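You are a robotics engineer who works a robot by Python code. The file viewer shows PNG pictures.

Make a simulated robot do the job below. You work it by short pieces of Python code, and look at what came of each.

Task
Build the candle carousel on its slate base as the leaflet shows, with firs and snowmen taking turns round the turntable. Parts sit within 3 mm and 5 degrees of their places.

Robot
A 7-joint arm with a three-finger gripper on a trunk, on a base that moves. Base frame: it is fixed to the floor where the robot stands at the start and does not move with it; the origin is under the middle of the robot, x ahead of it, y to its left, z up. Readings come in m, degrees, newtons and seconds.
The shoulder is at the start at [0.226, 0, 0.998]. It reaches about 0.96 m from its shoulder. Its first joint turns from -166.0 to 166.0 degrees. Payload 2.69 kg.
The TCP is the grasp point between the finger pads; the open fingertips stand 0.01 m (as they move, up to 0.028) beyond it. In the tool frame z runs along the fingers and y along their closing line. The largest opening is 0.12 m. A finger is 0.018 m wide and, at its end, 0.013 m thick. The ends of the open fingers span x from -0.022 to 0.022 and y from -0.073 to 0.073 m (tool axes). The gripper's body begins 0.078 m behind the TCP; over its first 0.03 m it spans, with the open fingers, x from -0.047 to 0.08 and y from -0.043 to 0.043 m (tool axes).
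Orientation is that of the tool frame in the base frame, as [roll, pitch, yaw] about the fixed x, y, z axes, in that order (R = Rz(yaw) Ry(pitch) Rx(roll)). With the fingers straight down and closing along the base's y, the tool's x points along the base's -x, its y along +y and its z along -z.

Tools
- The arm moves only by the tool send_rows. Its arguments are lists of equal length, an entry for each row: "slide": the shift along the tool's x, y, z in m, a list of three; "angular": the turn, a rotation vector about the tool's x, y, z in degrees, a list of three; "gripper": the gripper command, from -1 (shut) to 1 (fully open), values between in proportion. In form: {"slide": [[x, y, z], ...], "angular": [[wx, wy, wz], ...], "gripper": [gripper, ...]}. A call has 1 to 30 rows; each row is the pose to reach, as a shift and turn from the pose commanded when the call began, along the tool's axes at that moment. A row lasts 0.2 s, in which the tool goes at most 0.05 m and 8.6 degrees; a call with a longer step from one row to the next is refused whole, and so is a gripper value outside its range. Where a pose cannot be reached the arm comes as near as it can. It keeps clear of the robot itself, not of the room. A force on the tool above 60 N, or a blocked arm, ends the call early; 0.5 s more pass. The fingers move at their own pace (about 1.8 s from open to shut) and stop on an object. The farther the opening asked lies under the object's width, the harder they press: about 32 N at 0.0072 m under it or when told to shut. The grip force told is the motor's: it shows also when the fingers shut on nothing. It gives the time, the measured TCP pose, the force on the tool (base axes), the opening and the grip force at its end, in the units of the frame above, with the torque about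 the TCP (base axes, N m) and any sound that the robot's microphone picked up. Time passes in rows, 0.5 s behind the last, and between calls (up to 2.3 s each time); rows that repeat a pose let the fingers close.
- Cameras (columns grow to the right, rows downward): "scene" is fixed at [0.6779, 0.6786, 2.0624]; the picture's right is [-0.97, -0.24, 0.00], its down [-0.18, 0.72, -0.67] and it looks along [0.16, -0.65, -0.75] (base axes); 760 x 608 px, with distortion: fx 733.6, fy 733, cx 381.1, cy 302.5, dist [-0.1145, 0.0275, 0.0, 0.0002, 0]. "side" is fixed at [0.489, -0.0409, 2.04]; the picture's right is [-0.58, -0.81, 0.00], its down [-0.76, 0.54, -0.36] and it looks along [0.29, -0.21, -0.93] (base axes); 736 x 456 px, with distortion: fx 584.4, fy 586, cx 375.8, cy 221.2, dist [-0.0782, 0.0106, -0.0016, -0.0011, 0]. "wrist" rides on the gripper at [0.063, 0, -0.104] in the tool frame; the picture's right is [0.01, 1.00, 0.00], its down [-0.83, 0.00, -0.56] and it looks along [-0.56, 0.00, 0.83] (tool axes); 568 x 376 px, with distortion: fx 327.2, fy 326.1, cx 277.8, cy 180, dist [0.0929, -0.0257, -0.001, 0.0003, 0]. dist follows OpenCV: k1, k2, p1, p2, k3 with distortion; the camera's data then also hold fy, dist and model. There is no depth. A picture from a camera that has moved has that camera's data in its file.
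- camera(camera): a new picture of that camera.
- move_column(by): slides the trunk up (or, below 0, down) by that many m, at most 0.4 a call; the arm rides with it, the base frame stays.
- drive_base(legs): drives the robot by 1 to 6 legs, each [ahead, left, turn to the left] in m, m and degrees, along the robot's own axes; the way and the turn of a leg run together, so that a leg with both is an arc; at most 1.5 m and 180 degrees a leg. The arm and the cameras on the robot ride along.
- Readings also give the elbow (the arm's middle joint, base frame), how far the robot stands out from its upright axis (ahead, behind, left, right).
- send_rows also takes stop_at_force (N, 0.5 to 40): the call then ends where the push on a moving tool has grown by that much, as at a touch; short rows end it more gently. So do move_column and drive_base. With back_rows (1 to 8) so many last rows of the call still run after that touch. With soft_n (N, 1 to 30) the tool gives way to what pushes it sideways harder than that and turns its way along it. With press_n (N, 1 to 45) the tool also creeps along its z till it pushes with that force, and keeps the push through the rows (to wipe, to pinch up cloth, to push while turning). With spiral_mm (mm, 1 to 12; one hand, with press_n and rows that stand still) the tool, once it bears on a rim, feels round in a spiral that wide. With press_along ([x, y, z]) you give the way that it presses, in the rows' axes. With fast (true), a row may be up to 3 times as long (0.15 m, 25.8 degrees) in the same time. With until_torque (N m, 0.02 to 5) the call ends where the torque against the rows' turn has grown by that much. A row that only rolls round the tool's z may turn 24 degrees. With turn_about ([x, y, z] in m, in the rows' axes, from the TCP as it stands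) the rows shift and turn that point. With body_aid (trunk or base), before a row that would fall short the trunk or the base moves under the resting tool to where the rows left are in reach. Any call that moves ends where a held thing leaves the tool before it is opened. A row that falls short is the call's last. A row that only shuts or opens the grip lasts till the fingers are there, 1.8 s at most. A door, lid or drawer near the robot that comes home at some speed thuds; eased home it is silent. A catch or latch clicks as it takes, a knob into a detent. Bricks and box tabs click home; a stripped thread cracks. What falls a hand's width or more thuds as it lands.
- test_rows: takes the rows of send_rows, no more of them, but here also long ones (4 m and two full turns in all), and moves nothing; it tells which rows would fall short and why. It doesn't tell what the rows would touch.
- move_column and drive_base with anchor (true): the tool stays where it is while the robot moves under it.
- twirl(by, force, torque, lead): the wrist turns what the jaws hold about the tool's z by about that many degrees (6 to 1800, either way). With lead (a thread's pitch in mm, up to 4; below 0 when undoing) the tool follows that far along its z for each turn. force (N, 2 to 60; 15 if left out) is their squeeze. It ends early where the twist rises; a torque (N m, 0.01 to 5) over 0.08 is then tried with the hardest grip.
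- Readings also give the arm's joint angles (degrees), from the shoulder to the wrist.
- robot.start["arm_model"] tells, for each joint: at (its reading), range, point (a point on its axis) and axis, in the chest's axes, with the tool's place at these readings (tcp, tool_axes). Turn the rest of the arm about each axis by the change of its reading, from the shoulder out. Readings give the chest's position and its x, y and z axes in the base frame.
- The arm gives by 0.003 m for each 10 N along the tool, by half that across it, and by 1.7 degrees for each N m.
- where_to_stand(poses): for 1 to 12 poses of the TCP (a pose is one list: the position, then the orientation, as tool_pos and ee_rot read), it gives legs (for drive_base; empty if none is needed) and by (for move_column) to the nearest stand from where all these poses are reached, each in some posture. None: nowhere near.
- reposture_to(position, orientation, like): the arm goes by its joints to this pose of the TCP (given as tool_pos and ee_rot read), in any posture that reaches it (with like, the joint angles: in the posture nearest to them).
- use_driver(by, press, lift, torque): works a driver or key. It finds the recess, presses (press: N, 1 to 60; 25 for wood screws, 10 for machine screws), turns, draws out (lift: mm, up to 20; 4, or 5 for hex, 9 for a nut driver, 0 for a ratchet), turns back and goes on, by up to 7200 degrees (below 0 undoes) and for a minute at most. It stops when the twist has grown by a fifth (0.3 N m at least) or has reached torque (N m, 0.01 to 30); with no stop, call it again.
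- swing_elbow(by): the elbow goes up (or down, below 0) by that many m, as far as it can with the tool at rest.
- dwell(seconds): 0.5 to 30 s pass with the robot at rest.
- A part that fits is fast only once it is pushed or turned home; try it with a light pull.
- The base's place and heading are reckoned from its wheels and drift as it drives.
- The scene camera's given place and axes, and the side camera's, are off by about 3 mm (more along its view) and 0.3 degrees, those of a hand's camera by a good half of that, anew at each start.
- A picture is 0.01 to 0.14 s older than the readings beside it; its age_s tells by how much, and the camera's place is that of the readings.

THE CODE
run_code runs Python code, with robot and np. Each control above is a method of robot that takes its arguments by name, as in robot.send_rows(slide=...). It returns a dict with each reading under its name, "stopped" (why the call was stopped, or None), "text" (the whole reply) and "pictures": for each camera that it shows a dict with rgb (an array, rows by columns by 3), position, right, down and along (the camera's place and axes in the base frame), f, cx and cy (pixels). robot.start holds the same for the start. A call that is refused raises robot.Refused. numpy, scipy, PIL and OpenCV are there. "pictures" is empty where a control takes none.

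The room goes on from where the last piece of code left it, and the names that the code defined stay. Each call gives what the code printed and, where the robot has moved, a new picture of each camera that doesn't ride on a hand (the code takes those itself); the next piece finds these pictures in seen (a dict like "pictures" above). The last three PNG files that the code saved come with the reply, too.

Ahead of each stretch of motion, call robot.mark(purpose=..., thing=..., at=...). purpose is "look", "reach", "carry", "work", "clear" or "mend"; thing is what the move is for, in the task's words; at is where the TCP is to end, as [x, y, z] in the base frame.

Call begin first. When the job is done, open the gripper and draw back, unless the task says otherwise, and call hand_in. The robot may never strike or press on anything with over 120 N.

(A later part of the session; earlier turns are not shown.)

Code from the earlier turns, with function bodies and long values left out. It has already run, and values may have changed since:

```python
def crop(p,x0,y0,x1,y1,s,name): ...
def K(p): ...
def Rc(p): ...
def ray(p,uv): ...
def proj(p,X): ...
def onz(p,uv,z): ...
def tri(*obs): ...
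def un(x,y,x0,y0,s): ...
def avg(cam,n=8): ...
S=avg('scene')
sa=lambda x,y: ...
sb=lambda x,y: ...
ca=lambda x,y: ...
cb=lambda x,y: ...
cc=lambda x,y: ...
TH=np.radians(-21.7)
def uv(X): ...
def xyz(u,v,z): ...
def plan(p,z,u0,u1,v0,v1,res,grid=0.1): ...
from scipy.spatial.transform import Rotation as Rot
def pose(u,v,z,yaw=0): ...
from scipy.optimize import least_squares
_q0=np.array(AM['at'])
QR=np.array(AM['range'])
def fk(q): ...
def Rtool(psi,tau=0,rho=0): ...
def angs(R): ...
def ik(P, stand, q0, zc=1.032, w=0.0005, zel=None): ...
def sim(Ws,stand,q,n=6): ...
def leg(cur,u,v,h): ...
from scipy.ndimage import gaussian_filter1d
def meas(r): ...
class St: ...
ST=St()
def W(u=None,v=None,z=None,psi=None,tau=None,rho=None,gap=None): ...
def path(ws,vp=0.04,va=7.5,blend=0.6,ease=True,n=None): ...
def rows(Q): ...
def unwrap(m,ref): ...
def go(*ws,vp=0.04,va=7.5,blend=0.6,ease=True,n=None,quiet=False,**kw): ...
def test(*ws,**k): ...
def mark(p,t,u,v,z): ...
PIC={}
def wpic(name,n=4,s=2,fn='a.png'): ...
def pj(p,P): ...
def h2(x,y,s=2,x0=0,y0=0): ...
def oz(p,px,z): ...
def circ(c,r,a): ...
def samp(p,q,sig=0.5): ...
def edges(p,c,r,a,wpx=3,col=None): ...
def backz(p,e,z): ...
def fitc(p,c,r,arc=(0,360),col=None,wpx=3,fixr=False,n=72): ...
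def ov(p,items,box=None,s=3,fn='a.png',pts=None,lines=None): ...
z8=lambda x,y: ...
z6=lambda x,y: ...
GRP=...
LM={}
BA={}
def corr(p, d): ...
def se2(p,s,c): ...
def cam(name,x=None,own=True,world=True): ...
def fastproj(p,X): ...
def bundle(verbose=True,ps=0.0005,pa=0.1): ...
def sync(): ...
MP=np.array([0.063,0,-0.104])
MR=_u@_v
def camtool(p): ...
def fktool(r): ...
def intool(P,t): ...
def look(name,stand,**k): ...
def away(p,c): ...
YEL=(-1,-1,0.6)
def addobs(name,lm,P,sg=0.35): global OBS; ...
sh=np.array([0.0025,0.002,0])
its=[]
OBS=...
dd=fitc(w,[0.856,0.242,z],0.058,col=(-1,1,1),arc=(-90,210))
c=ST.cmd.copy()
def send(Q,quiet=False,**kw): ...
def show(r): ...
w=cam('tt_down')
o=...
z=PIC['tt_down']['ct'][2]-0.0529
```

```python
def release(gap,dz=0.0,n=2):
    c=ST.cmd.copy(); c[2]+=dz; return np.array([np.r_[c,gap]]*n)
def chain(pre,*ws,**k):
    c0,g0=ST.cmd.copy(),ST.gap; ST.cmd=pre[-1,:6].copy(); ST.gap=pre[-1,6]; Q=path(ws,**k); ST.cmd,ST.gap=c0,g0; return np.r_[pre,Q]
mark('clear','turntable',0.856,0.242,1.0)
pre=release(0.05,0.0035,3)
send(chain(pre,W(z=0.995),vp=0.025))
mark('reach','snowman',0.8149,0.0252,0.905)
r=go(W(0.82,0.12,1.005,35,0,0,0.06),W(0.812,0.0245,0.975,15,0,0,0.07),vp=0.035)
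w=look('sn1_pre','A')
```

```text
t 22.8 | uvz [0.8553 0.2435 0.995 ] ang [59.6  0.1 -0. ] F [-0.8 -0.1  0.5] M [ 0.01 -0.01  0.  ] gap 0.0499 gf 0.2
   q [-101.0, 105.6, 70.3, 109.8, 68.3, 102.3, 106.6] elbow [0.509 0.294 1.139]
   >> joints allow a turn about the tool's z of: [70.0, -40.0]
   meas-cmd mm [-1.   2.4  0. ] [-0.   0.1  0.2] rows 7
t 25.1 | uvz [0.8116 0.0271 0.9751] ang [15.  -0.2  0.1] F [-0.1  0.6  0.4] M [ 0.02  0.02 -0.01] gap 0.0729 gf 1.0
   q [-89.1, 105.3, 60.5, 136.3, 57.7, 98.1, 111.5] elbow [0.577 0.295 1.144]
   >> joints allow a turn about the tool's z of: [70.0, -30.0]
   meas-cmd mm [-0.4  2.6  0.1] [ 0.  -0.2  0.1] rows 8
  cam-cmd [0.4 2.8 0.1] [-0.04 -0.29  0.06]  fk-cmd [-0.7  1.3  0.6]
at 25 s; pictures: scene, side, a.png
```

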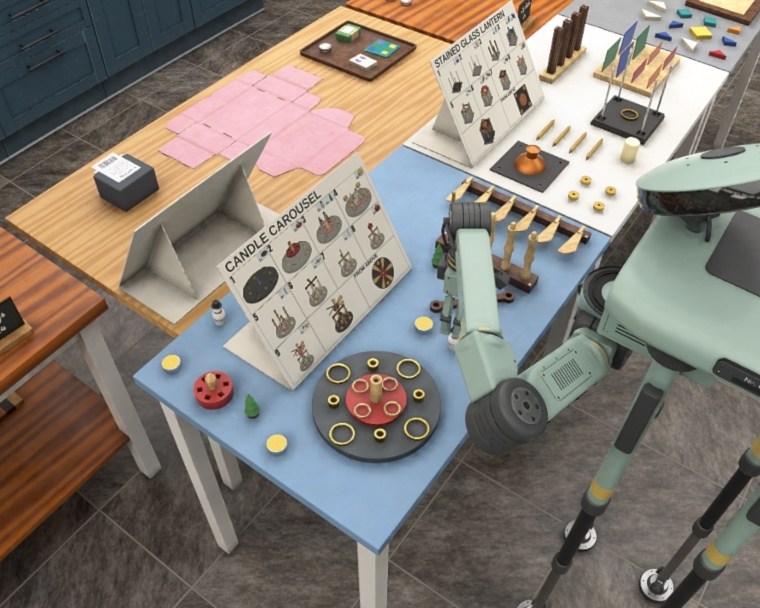

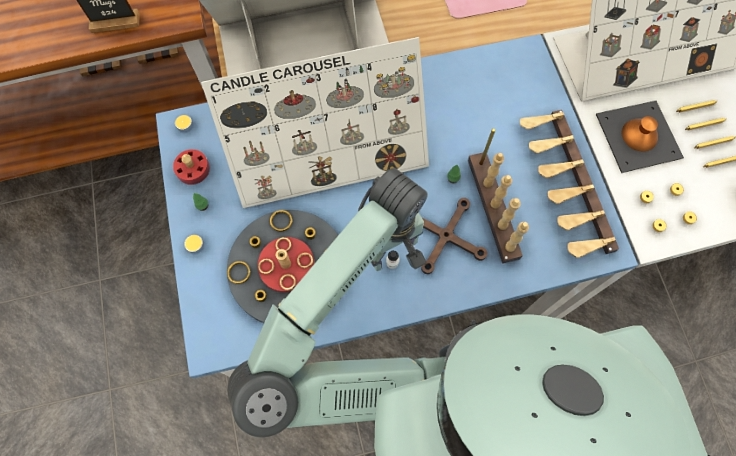

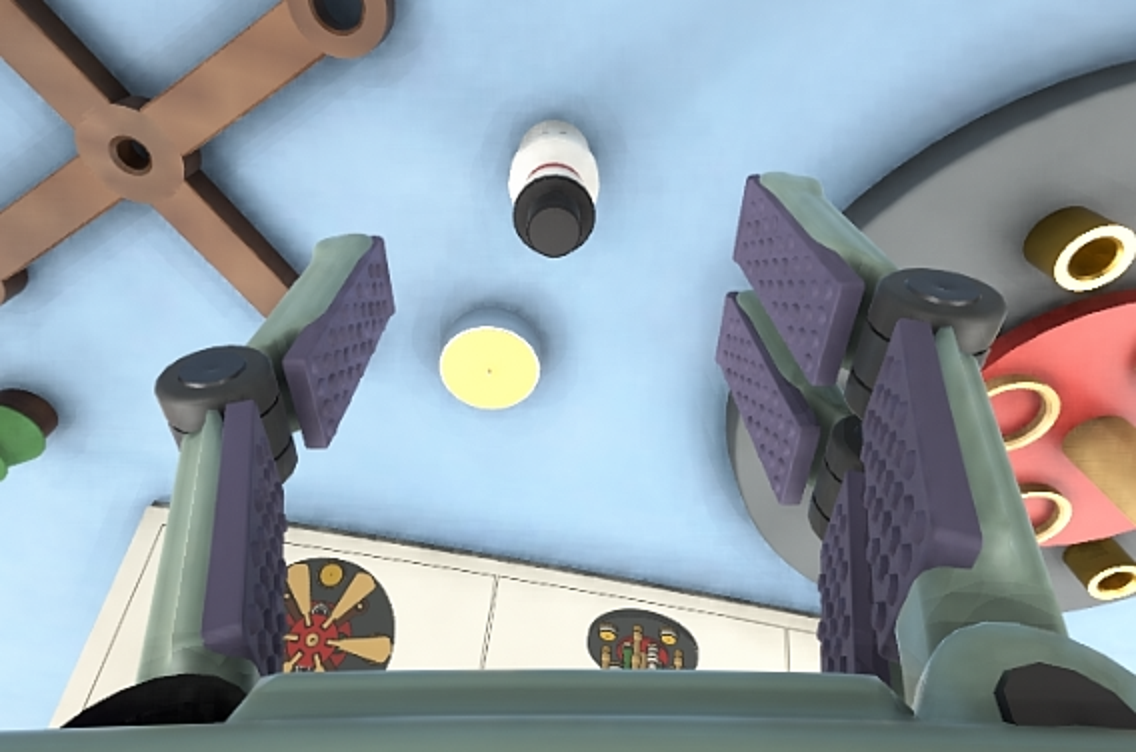

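```python
_path=path
def path(ws,vp=0.04,va=7.5,blend=0.6,ease=True,n=None):
    Q=_path(ws,vp,va,blend,ease,n)
    gs=[ST.gap]
    for w_ in ws:
        g=(list(w_)+[None]*7)[6]
        if g is not None and abs(g-gs[-1])>1e-6: gs.append(g)
    k=0
    for q in Q:   # the opening goes in steps: each goal is asked once its ramp has begun
        while k+1<len(gs) and (abs(q[6]-gs[0])>0.12*abs(gs[1]-gs[0]) if k==0 else (min(gs[k],gs[k+1])-1e-9<=q[6]<=max(gs[k],gs[k+1])+1e-9 and abs(q[6]-gs[k])>0.12*abs(gs[k+1]-gs[k]) and seen_k)): k+=1; seen_k=False
        seen_k=True; q[6]=gs[k]
    Q[-1,6]=gs[-1]
    return Q
def path(ws,vp=0.04,va=7.5,blend=0.6,ease=True,n=None):
    # the opening is asked in steps, from the start of the leg that names it
    P=[np.r_[ST.cmd,ST.gap]]
    for w_ in ws:
        w_=list(w_)+[None]*(7-len(w_)); P.append(np.array([P[-1][i] if w_[i] is None else w_[i] for i in range(7)],float))
    P=np.array(P); d=np.diff(P,axis=0); vps=np.broadcast_to(vp,len(d))
    L=np.maximum.reduce([np.linalg.norm(d[:,:3],axis=1)/vps,np.linalg.norm(d[:,3:6],axis=1)/va,np.full(len(d),1e-3)])
    s=np.r_[0,np.cumsum(L)]; M=600; g=np.linspace(0,s[-1],M)
    Q=np.array([np.interp(g,s,P[:,i]) for i in range(7)]).T
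    if blend and len(P)>2:
        ext=np.r_[2*Q[0]-Q[:0:-1],Q,2*Q[-1]-Q[-2::-1]]
        Q=gaussian_filter1d(ext,min(blend/s[-1]*M,M/6),axis=0)[M-1:2*M-1]
    N=max(n or int(np.ceil(s[-1]+(1.5 if ease else 0))),1)
    if ease and N>=3:
        wv=np.ones(N); wv[0]=0.55; wv[-1]=0.4
        if N>=5: wv[1]=0.9; wv[-2]=0.75
        t=np.cumsum(wv)/wv.sum()
    else: t=np.arange(1,N+1)/N
    out=np.array([np.interp(t*s[-1],g,Q[:,i]) for i in range(7)]).T
    out[:,6]=P[np.clip(np.searchsorted(s,t*s[-1]-1e-9),1,len(P)-1),6]; out[-1]=P[-1]
    return out
w=cam('sn1_pre')
for lm,r_,arc,col in [('sockBC',0.0106,(0,360),YEL),('cand3',0.019,(-100,100),(0,0,1)),('cr c',0.0063,(0,360),None)]:
    o=fitc(w,LM[lm]+[0,0.001,0],r_,arc,col=col,wpx=4); print(lm,o[:3],(o[0]-LM[lm])*1000); addobs('sn1_pre',lm,o[0],0.4)
o=fitc(w,oz(w,h2(553,230),0.921),0.007,col=None,wpx=2); print('hat',o[:3]); addobs('sn1_pre','snow1 top',o[0],0.5)
OBS+=[('sn1_pre','leafBR',h2(153,502),1.0)]
bundle()
print(LM['snow1 top'],LM['pin foot'],LM['tablecorner'])
w=cam('sn1_pre'); c=LM['snow1 top']
ov(w,[([c[0],c[1],z],r_) for z,r_ in[(0.859,0.011),(0.884,0.0135),(0.912,0.0105),(c[2],0.007)]],box=(240,50,315,140),s=10)
crop(S,435,315,475,360,20,'b.png'); crop(S,200,290,240,335,20,'c.png')
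```

```text
sockBC (array([0.7939, 0.188 , 0.8936]), np.float64(0.010562977036276847), 0.07935140802901863) [-0.0295  0.0187  0.    ]
cand3 (array([0.8918, 0.0231, 0.8756]), np.float64(0.01755333613810085), 0.10106549574890634) [-1.0582  0.7259  0.    ]
cr c (array([ 0.8452, -0.098 ,  0.8716]), np.float64(0.005942223245705538), 0.07798706238403355) [-0.7831  1.4702  0.    ]
hat (array([0.8113, 0.0267, 0.921 ]), np.float64(0.00994840845273356), 0.13281126794873963)
mount [-0.6 -0.9 -0.4] [ 0.02 -0.   -0.19]
sfix [4.8 1.7] 0.18 []
cD [ 1.  -0.3  0.7] [ 0.12 -0.01 -0.11]
cS [-1.   0.2 -2.7] [ 0.14 -0.    0.27]
csn1_pre [-0.1  0.2 -0. ] [0.02 0.01 0.03]
ctt_at [-0.1  0.3 -0.1] [0.06 0.03 0.  ]
ctt_down [-0.2 -0.2 -0.9] [-0.05  0.04 -0.02]
ctt_grip [ 0.1 -0.3  0.1] [-0.06 -0.02 -0.  ]
ctt_over [ 0.4 -0.1  0.9] [-0.01 -0.05 -0.04]
ctt_pre [-0.2  0.2  0. ] [ 0.04  0.03 -0.01]
cw0 [ 0.1 -0.1 -0. ] [-0.   -0.04 -0.01]
D rms 0.21 worst snow1 top [-0.   1.3]
S rms 0.24 worst snow1 top [0.8 0.7]
sn1_pre rms 0.14 worst snow1 top [-0.1  0.2]
tt_at rms 0.16 worst plate [-0.1  0.3]
tt_down rms 0.11 worst ringC [0.3 0.1]
tt_grip rms 0.24 worst plate [ 0.1 -0.3]
tt_over rms 0.29 worst leafBL [-0.8  0.1]
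tt_pre rms 0.15 worst ttR [ 0.1 -0.4]
w0 rms 0.31 worst ttR [0.6 0.1]
[0.8124 0.0263 0.919 ] [0.8562 0.2426 0.8791] [0.6807 0.4759 0.8575]
at 25 s; pictures: a.png, b.png, c.png
```

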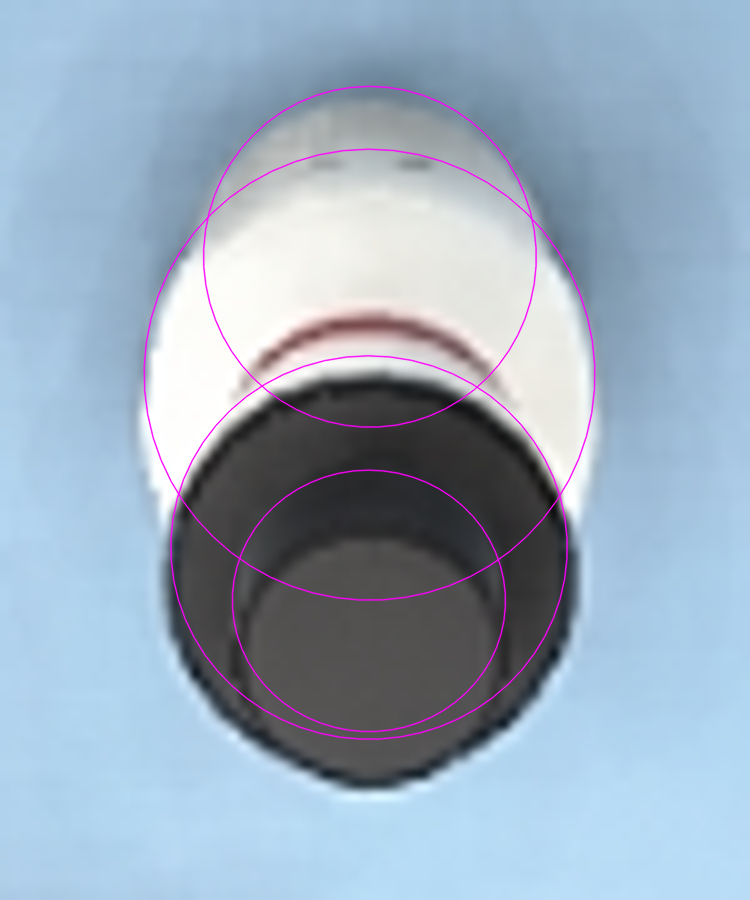

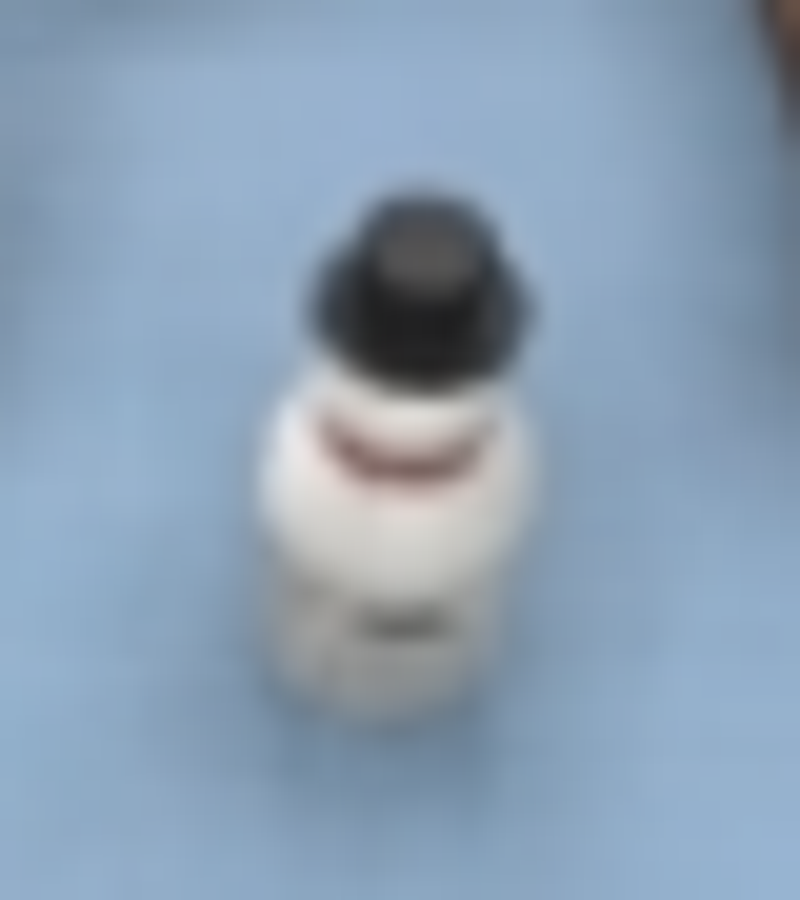

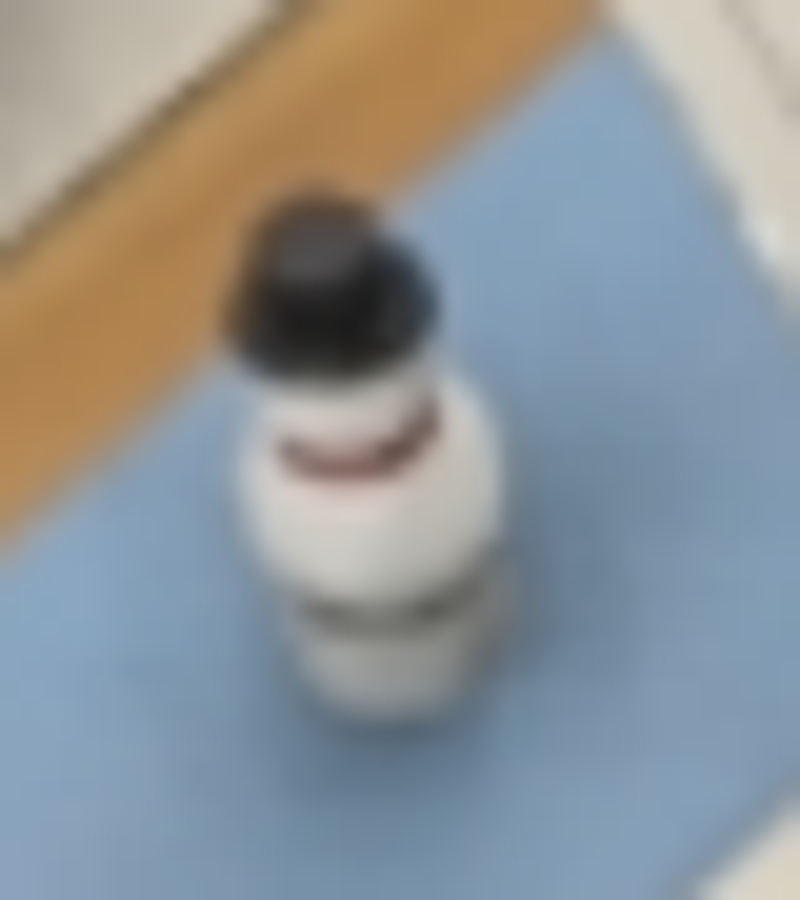

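```python
OBS=[o for o in OBS if not(o[0]=='sn1_pre' and o[1]=='snow1 top')]+[('sn1_pre','snow1 top',un(372,659,240,50,10),0.3)]
OBS=[(a,b,c,1.2) if (b=='snow1 top' and a in 'SD') else (a,b,c,d) for a,b,c,d in OBS]
bundle(False,ps=0.0008)
w=cam('sn1_pre'); print(LM['snow1 top'],LM['pin foot'],LM['tablecorner'],(BA['mount'][:3]*1000).round(1))
def tool_of(name):
    # tool pose in the fitted world, from the picture's fitted camera, less the mount's correction
    p=cam(name); Rt=Rc(p).T@Rot.from_rotvec(BA['mount'][3:]).as_matrix()@MR
    return unwrap(np.r_[uv(np.array(p['position'])-Rt@(MP+MR.T@BA['mount'][:3])),angs(Rt)],PIC[name]['cmd'])
ft=oz(w,un(370,100,240,50,10),0.8585); o=uv(w['position']); dr=(ft-o)[:2]; dr/=np.linalg.norm(dr); print('foot',ft[:2]+0.011*dr)
t=tool_of('sn1_pre'); print(t,t-ST.cmd)
print('tube in tool',intool(fitc(cam('tt_grip'),[1.1244,-0.2312,0.93],0.0109)[0],tool_of('tt_grip')))
```

```text
[0.8142 0.027  0.9217] [0.8561 0.2425 0.8794] [0.6807 0.4756 0.8577] [-0.5 -0.9 -0.5]
foot [0.8133 0.0266]
[ 0.8125  0.0272  0.9753 14.988  -0.2741  0.0336] [ 0.0005  0.0027  0.0003 -0.012  -0.2741  0.0336]
tube in tool [ 0.0022  0.0009 -0.0111]
at 25 s; pictures: none, as the robot has not moved
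```

```python
ST.cmd=t.copy()
r=go(W(0.8137,0.0268,0.955,15,0,0,0.056),W(z=0.901),vp=0.018)
w=look('sn1_at','A',fn='b.png')
r=go(W(gap=0.020),n=1)
w=look('sn1_grip','A')
```

```text
t 26.8 | uvz [0.8121 0.0262 0.899 ] ang [15.   0.1  0.4] F [ 0.5 -0.1 -0.6] M [0.03 0.03 0.  ] gap 0.0553 gf 0.0
   q [-89.1, 101.1, 72.3, 142.5, 69.5, 91.9, 109.6] elbow [0.581 0.301 1.113]
   >> joints allow a turn about the tool's z of: [70.0, -60.0]
   meas-cmd mm [-1.6 -0.6 -2. ] [0.  0.1 0.4] rows 6
  cam-cmd [ 0.1 -0.7 -0.3] [0.02 0.15 0.27]  fk-cmd [-0.8 -2.7 -0.3]
t 28.0 | uvz [0.8121 0.0262 0.899 ] ang [15.   0.1  0.4] F [0.4 0.1 1. ] M [0.01 0.   0.  ] gap 0.0257 gf 18.2
   q [-89.1, 101.1, 72.3, 142.5, 69.5, 91.9, 109.6] elbow [0.581 0.301 1.113]
   >> mean force: [0.2, -0.11, 0.32]
   >> joints allow a turn about the tool's z of: [70.0, -60.0]
   meas-cmd mm [-1.6 -0.6 -2. ] [0.  0.1 0.4] rows 1
  cam-cmd [ 0.1 -0.7 -0.4] [0.02 0.15 0.26]  fk-cmd [-0.8 -2.7 -0.3]
at 28 s; pictures: scene, side, b.png, a.png
```

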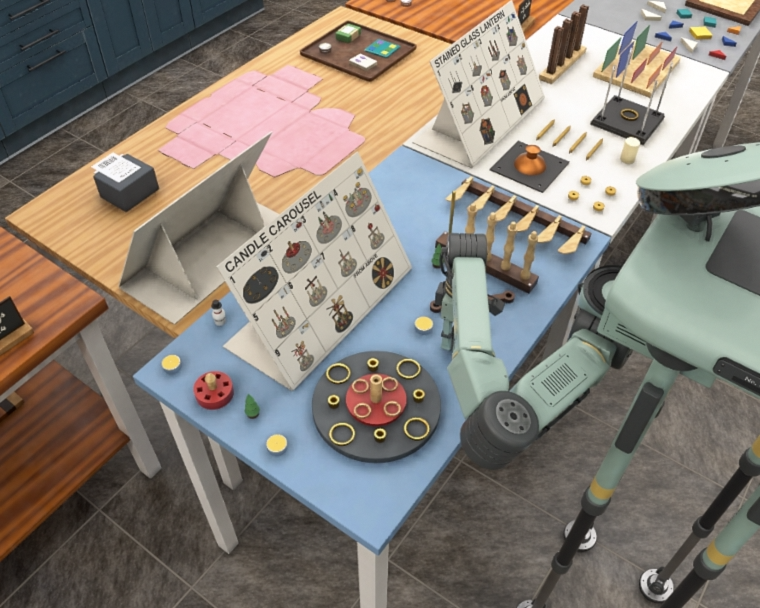

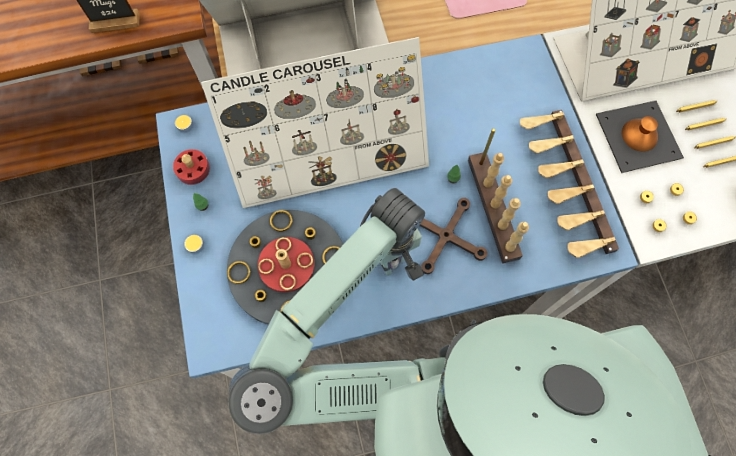

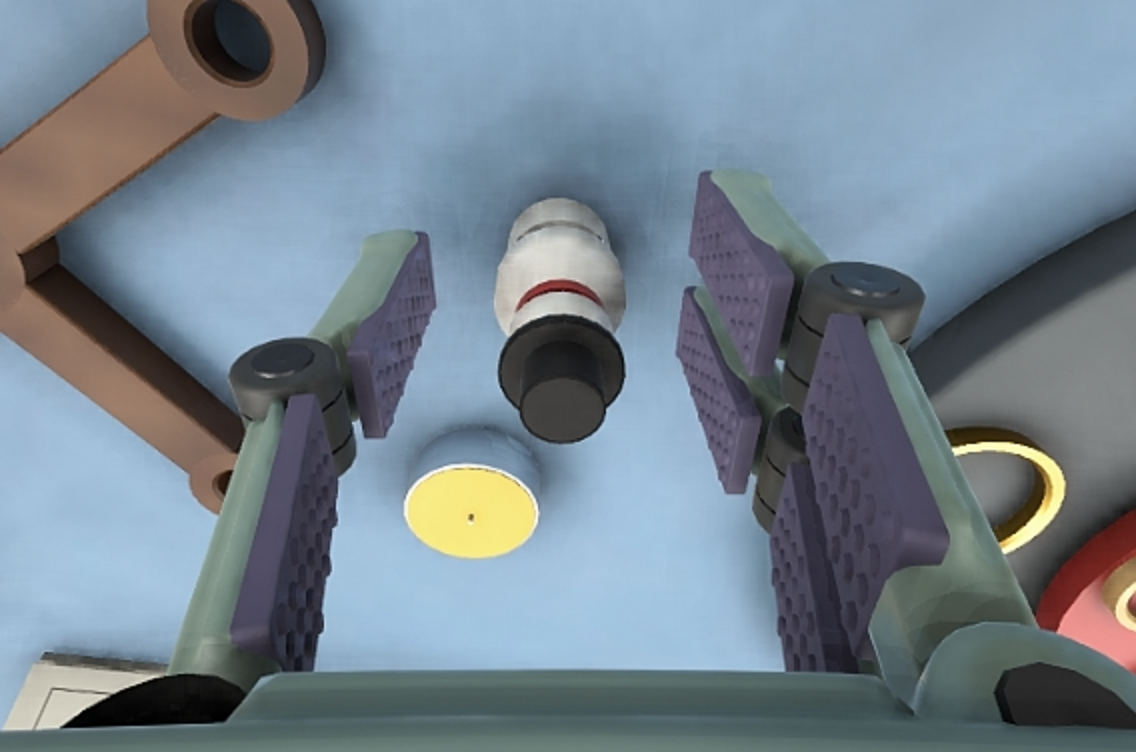

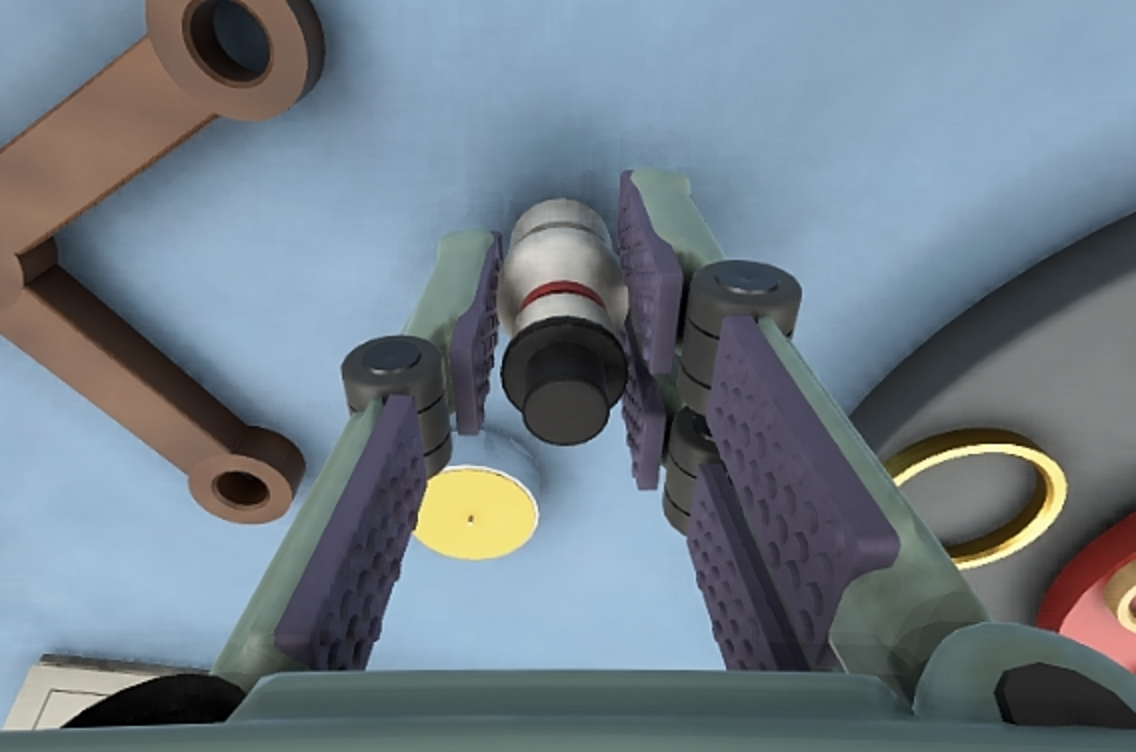

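```python
w=cam('sn1_grip')
for lm,r_,arc,col in [('cr3',0.0078,(0,360),(1,0.5,0.3)),('cr4',0.0078,(0,360),(1,.5,.3)),('cand3',0.0176,(-120,20),(0,0,1))]:
    o=fitc(w,LM[lm],r_,arc,col=col,wpx=4,fixr=lm=='cand3'); print(lm,o[:3],(o[0]-LM[lm])*1000)
o=fitc(cam('sn1_at'),oz(w,h2(563,409),0.9217),0.0066,wpx=2); print('hat',o[:3]); addobs('sn1_at','snow1 top',o[0],0.3)
w=cam('sn1_at')
o=fitc(w,LM['cand3'],0.0176,col=(0,0,1),wpx=4); print(o[:3]); addobs('sn1_at','cand3',o[0])
for lm,px in(('cr3',(231,37)),('cr4',(241,488))):
    o=fitc(cam('sn1_grip'),oz(w,h2(*px),0.870),0.0076,col=(1,.5,.3),wpx=3); print(lm,o[:3]); addobs('sn1_grip',lm,o[0],.5)
o=fitc(cam('sn1_grip'),LM['ringB'],0.0232,(-150,60),col=YEL,wpx=4); print(o[:3]); addobs('sn1_grip','ringB',o[0],.5)
bundle(ps=0.0008)
w=cam('sn1_grip'); t=tool_of('sn1_grip'); ZT=LM['tablecorner'][2]; print('table',ZT,LM['snow1 top'])
hat=fitc(w,oz(w,h2(566,412),LM['snow1 top'][2]),0.0066,wpx=2)[0]
ft=fitc(w,[hat[0],hat[1],ZT+0.0005],0.011,(130,260),fixr=True,wpx=3)[0]
print(intool(hat,t),intool(ft,t)); SNF=intool([hat[0],hat[1],ZT],t)
ST.cmd=t.copy()
ws=[W(z=0.975),W(0.80,0.16,0.99,12),W(0.812,0.244,0.975,11,0,0),W(0.8155,0.245,0.945)]
test(*ws)
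mark('carry','snowman',0.8162,0.2452,0.93)
r=go(*ws,vp=[0.03,0.04,0.03,0.015])
w=look('sn1_over','A')
```

```text
cr3 (array([ 0.7866, -0.0426,  0.8704]), np.float64(0.00737053966315138), 0.11835125069260474) [ 0.0152 -0.737   0.    ]
cr4 (array([ 0.9024, -0.0398,  0.8705]), np.float64(0.006569365698317568), 0.09734261490914037) [-0.7655  0.1359  0.    ]
cand3 (array([0.8957, 0.023 , 0.8744]), 0.0176, 0.1581451570236061) [2.6772 0.2514 0.    ]
hat (array([0.8149, 0.0271, 0.9217]), np.float64(0.006884968821188471), 0.04650379342484908)
(array([0.8929, 0.0228, 0.8744]), np.float64(0.017848360665386896), 0.07647491292954618)
cr3 (array([ 0.7866, -0.0428,  0.87  ]), np.float64(0.007371725487218411), 0.0877233750752153)
cr4 (array([ 0.9029, -0.04  ,  0.87  ]), np.float64(0.0065915083008567035), 0.09173763642337206)
(array([0.8501, 0.1447, 0.8818]), np.float64(0.023417744922162538), 0.0754791384275158)
mount [-0.2 -1.  -0.4] [ 0.04  0.06 -0.14]
sfix [5.9 0.7] 0.2 []
cD [ 0.8 -0.3  0.6] [ 0.17 -0.01 -0.1 ]
cS [-0.8 -0.1 -2.5] [ 0.18 -0.01  0.29]
csn1_at [ 0.1 -0.  -0.2] [ 0.01  0.02 -0.01]
csn1_grip [ 0.1 -0.1  0.3] [0.   0.02 0.04]
csn1_pre [-0.2  0.2 -0.2] [ 0.01 -0.    0.02]
ctt_at [-0.3  0.5 -0.1] [0.04 0.02 0.  ]
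ctt_down [-0.3 -0.3 -1.2] [-0.03  0.03 -0.03]
ctt_grip [ 0.1 -0.5  0.2] [-0.04 -0.01 -0.  ]
ctt_over [ 0.6 -0.3  1. ] [-0.02 -0.02 -0.03]
ctt_pre [-0.3  0.4 -0. ] [ 0.03  0.01 -0.02]
cw0 [ 0.2 -0.2  0. ] [ 0.01 -0.04 -0.01]
D rms 0.17 worst corner3 [-0.1 -0.7]
S rms 0.23 worst leafBL [-0.2  0.8]
sn1_at rms 0.06 worst cand3 [-0.1  0. ]
sn1_grip rms 0.14 worst ringB [ 0.  -0.2]
sn1_pre rms 0.10 worst cand3 [0.1 0. ]
tt_at rms 0.10 worst plate [-0.1  0.2]
tt_down rms 0.10 worst ringC [0.2 0.1]
tt_grip rms 0.14 worst plate [ 0.  -0.2]
tt_over rms 0.27 worst leafBL [-0.8  0. ]
tt_pre rms 0.15 worst ttR [ 0.2 -0.4]
w0 rms 0.29 worst ttR [0.7 0.1]
table 0.8578611620330195 [0.8134 0.0268 0.9234]
[ 0.0002  0.0014 -0.0231] [0.0003 0.0009 0.042 ]
every row is in reach
t 31.0 | uvz [0.8147 0.2457 0.9445] ang [11.1  0.1 -0.2] F [ 0.2  0.3 -0.4] M [-0.   -0.02 -0.05] gap 0.0257 gf 18.6
   q [-108.5, 101.2, 73.2, 118.6, 71.8, 98.9, 155.7] elbow [0.463 0.297 1.112]
   >> joints allow a turn about the tool's z of: [20.0, -70.0]
   meas-cmd mm [-0.8  0.7 -0.5] [ 0.1  0.1 -0.2] rows 13
  cam-cmd [-0.1  0.5  0.4] [ 0.17  0.08 -0.2 ]  fk-cmd [-0.4 -0.  -0.1]
at 31 s; pictures: scene, side, a.png
```

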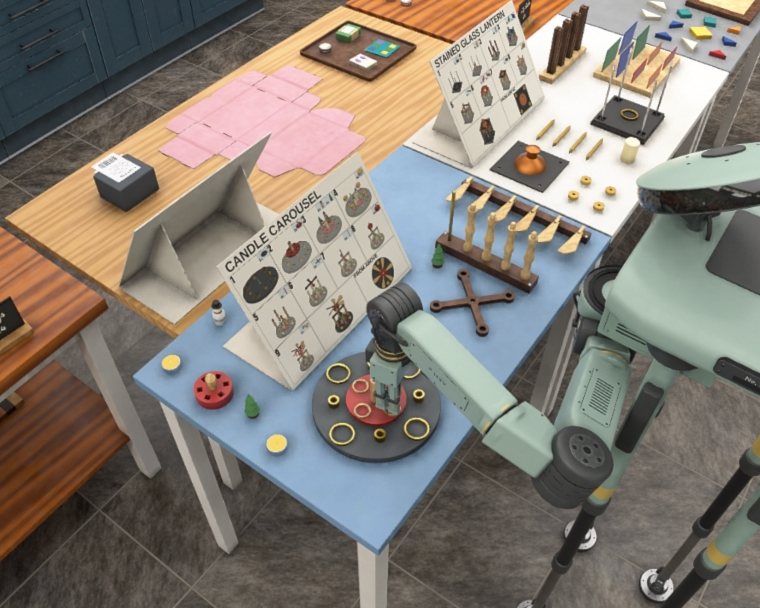

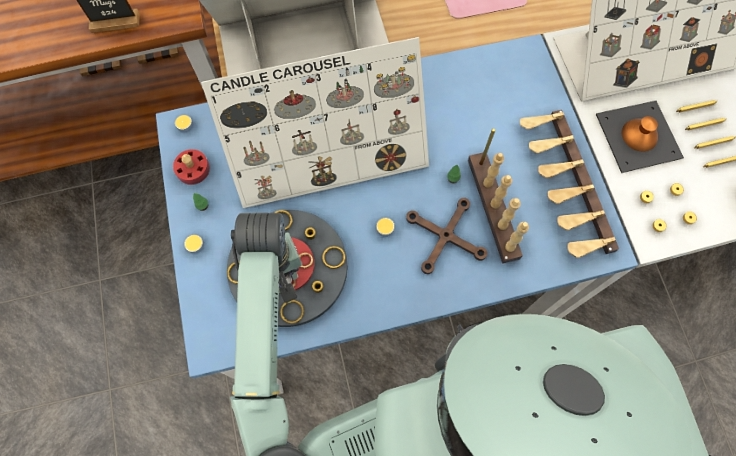

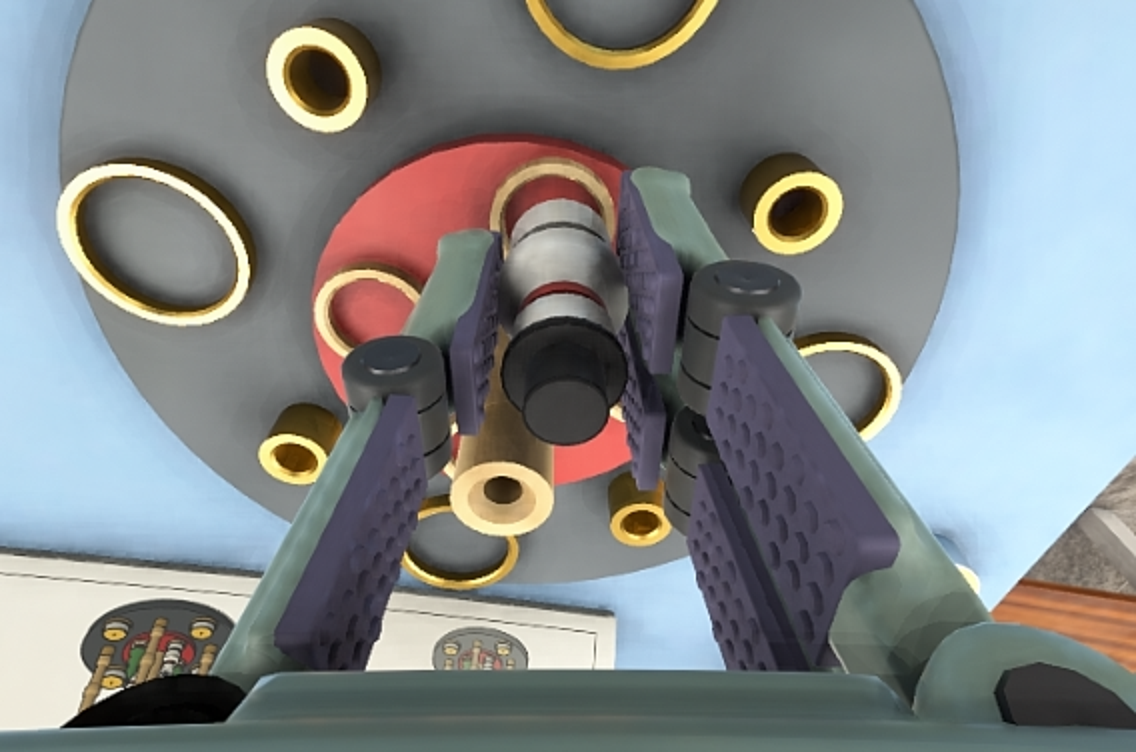

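```python
RAD={'sock':0.0105,'ring':0.0233}
def basefit(name,vis,wpx=4,sh=(0,0,0),fix=()):
    w=cam(name)
    for lm in vis:
        arc=(0,360)
        if isinstance(lm,tuple): lm,arc=lm
        fx=arc!=(0,360)
        o=fitc(w,LM[lm]+sh,RAD[lm[:4]],arc,col=YEL,wpx=wpx,fixr=fx); print(' ',lm,((o[0]-LM[lm])[:2]*1000).round(1),round(o[1]*1000,2),round(o[2],2),len(o[3]),end=';')
        if o[2]<0.25 and abs(o[1]-RAD[lm[:4]])<0.0007: addobs(name,lm,o[0],0.6 if fx else 0.3)
        else: print('SKIP',end='')
    print()
basefit('sn1_over',['sockBC','sockCD','sockAB','sockDA','ringB',('ringC',(-60,60))])
bundle(False,ps=0.0008); w=cam('sn1_over'); t=tool_of('sn1_over'); print(BA['csn1_over'],t,(t-ST.cmd))
C0=LM['pin foot']; print(C0,LM['ringA'],LM['sockAB'])
ztr=LM['ttN'][2]+0.0205
for z in(ztr,):
    oc=fitc(w,oz(w,h2(553,218),z),0.0158,(100,270),col=(0,-1,-.5),fixr=True); print('ring C',oc[:3])
    ob=fitc(w,oz(w,h2(368,315),z),0.0158,(-190,-20),col=(0,-1,-.5),fixr=True); print('ring B',ob[:3])
tb=fitc(w,oz(w,h2(502,497),0.950),0.0109,col=(-1,-1,-1)); print('tube',tb[:3])
def fromtool(p,t): return uv(xyz(*t[:3])+Rtool(*t[3:6])@p)
foot=fromtool(np.array([0.0003,0.001,0.0428]),t); print('foot',foot)
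ov(w,[(oc[0],0.0158),(ob[0],0.0158),(foot,0.011),(tb[0],0.0109)],box=(150,50,350,280),s=5)
```

```text
sockBC [-0.5 -1.1] 10.55 0.05 72;  sockCD [-0.9 -1.3] 10.53 0.06 72;  sockAB [-0.7 -1. ] 10.56 0.09 63;  sockDA [-0.7 -0.9] 10.49 0.09 66;  ringB [-0.3 -1.5] 23.31 0.08 72;  ringC [-0.6 -1.1] 23.3 0.05 67;
[ 0.0005  0.0004  0.0002  0.0003 -0.0005 -0.0006] [ 0.8158  0.2462  0.9455 11.1603  0.0969 -0.1541] [ 0.0003  0.0012  0.0005  0.1603  0.0969 -0.1541]
[0.8556 0.2424 0.8798] [0.9546 0.2355 0.8827] [0.9096 0.1805 0.8927]
ring C (array([0.8151, 0.2452, 0.891 ]), 0.0158, 0.09857794694861921)
ring B (array([0.8542, 0.2021, 0.891 ]), 0.0158, 0.06531134617460826)
tube (array([0.8557, 0.2427, 0.95  ]), np.float64(0.011003038194992971), 0.05972499047167835)
foot [0.8154 0.247  0.9027]
at 31 s; pictures: a.png
```

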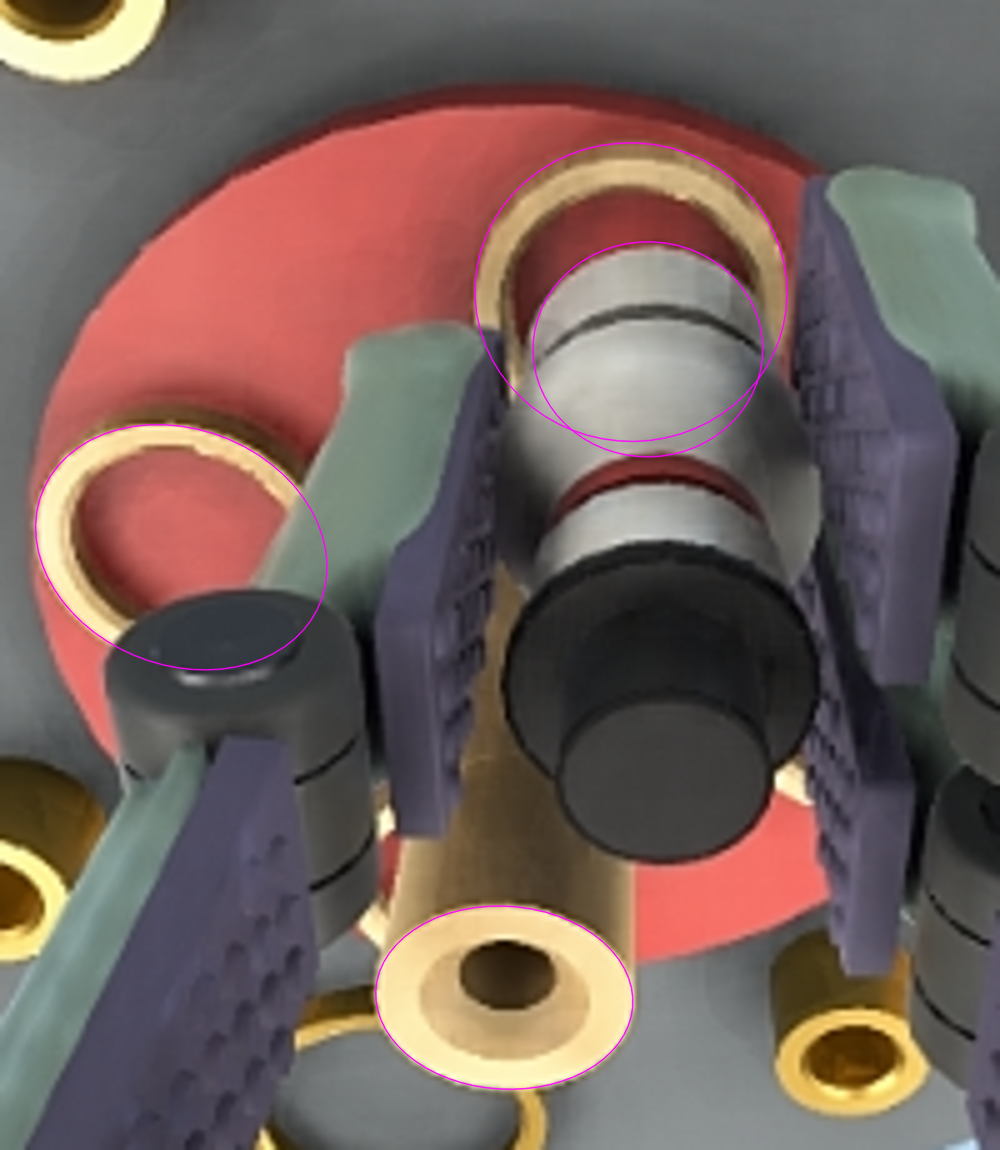

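```python
ST.cmd=t.copy()
r=go(W(t[0]+0.0003,t[1]-0.0017,t[2]-0.006,11,0,0),W(z=t[2]-0.022),vp=0.003,blend=0,ease=False,stop_at_force=3)
w=look('sn1_down','A',fn=None); crop(w,150,50,400,280,4,'a.png')
```

```text
t 33.1 | uvz [0.8144 0.2428 0.9272] ang [10.5 -0.1  0.2] F [ 0.6 -0.3 -0.5] M [ 0.02 -0.   -0.01] gap 0.0257 gf 18.4
   q [-108.4, 100.1, 74.9, 120.1, 73.7, 97.9, 155.4] elbow [0.461 0.296 1.104]
   >> joints allow a turn about the tool's z of: [20.0, -90.0]
   >> stopped in row 8: the force on the tool changed by as much as was asked; the commanded pose now lies on the row's line, as far along as the tool got
   meas-cmd mm [-1.7 -1.6  0. ] [-0.5 -0.1  0.2] rows 8
  cam-cmd [-0.7 -1.   2.1] [-0.54 -0.15  0.26]  fk-cmd [-0.9 -2.4  1.1]
at 33 s; pictures: scene, side, a.png
```

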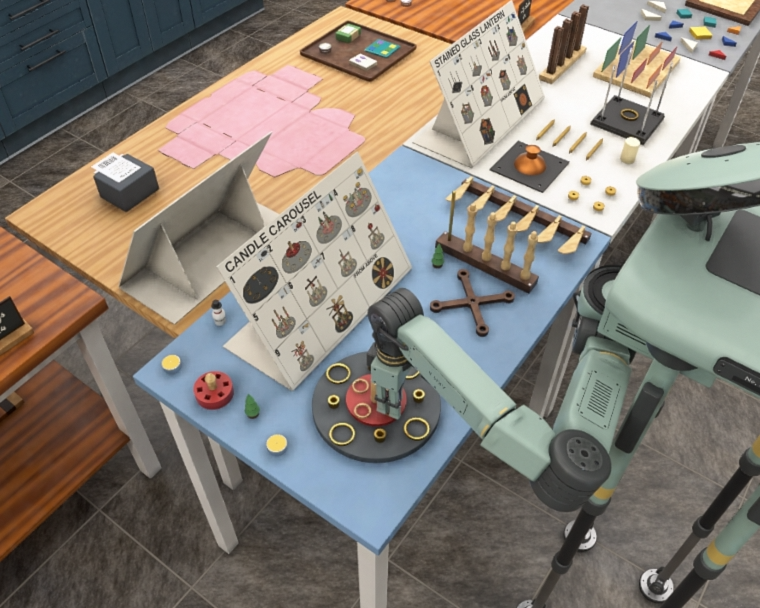

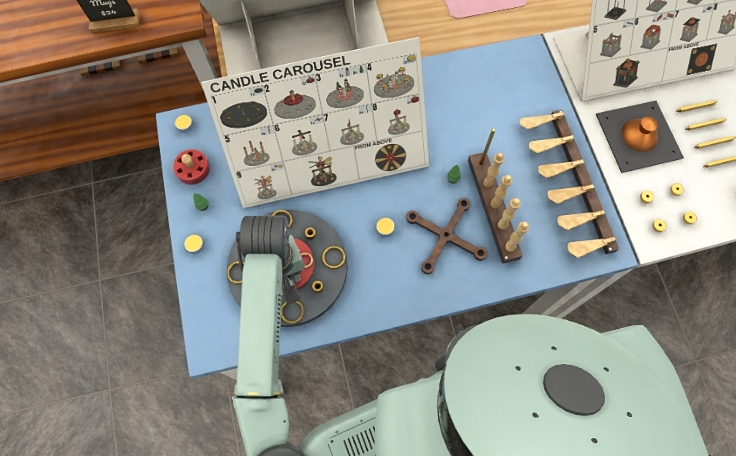

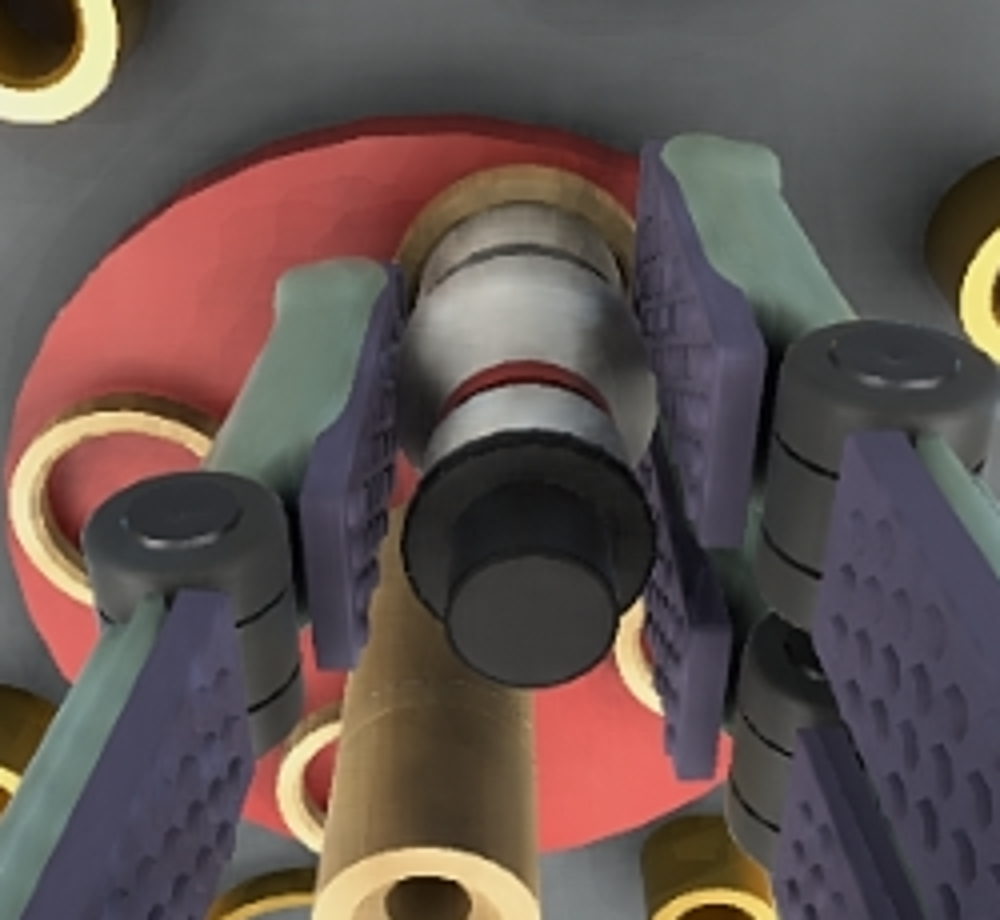

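```python
w=cam('tt_pre'); c=LM['fir2 top']
ov(w,[([c[0],c[1],ZT+z],r_) for z,r_ in[(0.0,0.011),(0.012,0.014),(0.027,0.012)]],box=(415,55,490,115),s=12)
crop(S,420,235,455,275,20,'b.png')
s1=avg('scene',4); crop(s1,330,290,450,430,7,'c.png')
q=np.array(ST.r['joint angles'])
def ik(P,stand,q0,zc=1.032,w=0.002):
    Rb=Rot.from_euler('z',np.degrees(TH)+stand[2],degrees=True).as_matrix(); c=xyz(stand[0],stand[1],zc)+Rb@[0.126,0,0]
    pt=Rb.T@(xyz(*P[:3])-c); Rt=Rb.T@Rtool(*P[3:6])
    def f(q):
        p,R,pts=fk(q); return np.r_[p-pt,0.3*Rot.from_matrix(R@Rt.T).as_rotvec(),w*np.radians(q-q0)]
    s=least_squares(f,np.clip(q0,QR[:,0]+.1,QR[:,1]-.1),bounds=(QR[:,0],QR[:,1]))
    p,R,pts=fk(s.x); return s.x,np.linalg.norm(s.fun[:6]),[uv(c+Rb@x) for x in (pts[1],pts[3],pts[5])]
stA=(0.3166,-0.0546,0.3)
print('check vs log'); sim([(0.5906,-0.3687,1.153,0,0),(0.95,-0.28,1.135,50,0),(1.109,-0.235,1.075,72,0),(1.1166,-0.23,0.918,72,0),(1.105,-0.235,1.112,72,0),(1.0,-0.17,1.118,68,0),(0.8543,0.2412,1.005,59.6,0)],stA,_q0)
print('plan'); _=sim([(0.815,0.245,0.93,11,0),(0.815,0.245,1.0,11,0),(0.9,-0.05,1.0,-40,10),(0.955,-0.125,0.97,-65,20),(0.973,-0.155,0.9,-65,20)],stA,q)
```

```text
check vs log
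[ 0.95  -0.28   1.135 50.     0.   ] q [-20. 116.  64.  86.  63. 115.  52.] err 0.0000 elbow [0.851 0.025 1.204] wrist [ 0.95 -0.28  1.37]
[ 1.109 -0.235  1.075 72.     0.   ] q [-15. 112.  77.  61.  76. 111.  57.] err 0.0000 elbow [0.872 0.001 1.173] wrist [ 1.109 -0.235  1.31 ]
[ 1.117 -0.23   0.918 72.     0.   ] q [-21.  99.  83.  75.  83.  99.  53.] err 0.0000 elbow [0.886 0.042 1.095] wrist [ 1.117 -0.23   1.153]
[ 1.105 -0.235  1.112 72.     0.   ] q [-13. 115.  77.  56.  76. 114.  59.] err 0.0000 elbow [ 0.865 -0.014  1.191] wrist [ 1.105 -0.235  1.347]
[ 1.    -0.17   1.118 68.     0.   ] q [-34. 114.  64.  87.  65. 115.  48.] err 0.0000 elbow [0.828 0.103 1.19 ] wrist [ 1.    -0.17   1.353]
[ 0.854  0.241  1.005 59.6    0.   ] q [-96.  95.  61. 109.  75. 115. 103.] err 0.0000 elbow [0.537 0.305 1.08 ] wrist [0.854 0.241 1.24 ]
plan
[ 0.815  0.245  1.    11.     0.   ] q [-107.  105.   68.  114.   67.  103.  157.] err 0.0000 elbow [0.469 0.284 1.139] wrist [0.815 0.245 1.235]
[  0.9   -0.05   1.   -40.    10.  ] q [-74. 108.  63. 127.  63.  90. 161.] err 0.0000 elbow [0.663 0.264 1.156] wrist [ 0.869 -0.024  1.232]
[  0.955  -0.125   0.97  -65.     20.   ] q [-45.  71.  49. 123.  88. 115. 172.] err 0.0121 elbow [0.808 0.175 0.939] wrist [ 0.914 -0.059  1.194]
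[  0.973  -0.155   0.9   -65.     20.   ] q [-52.  80.  69. 124.  90.  94. 172.] err 0.0180 elbow [0.788 0.207 0.982] wrist [ 0.928 -0.095  1.124]
at 33 s; pictures: a.png, b.png, c.png
```

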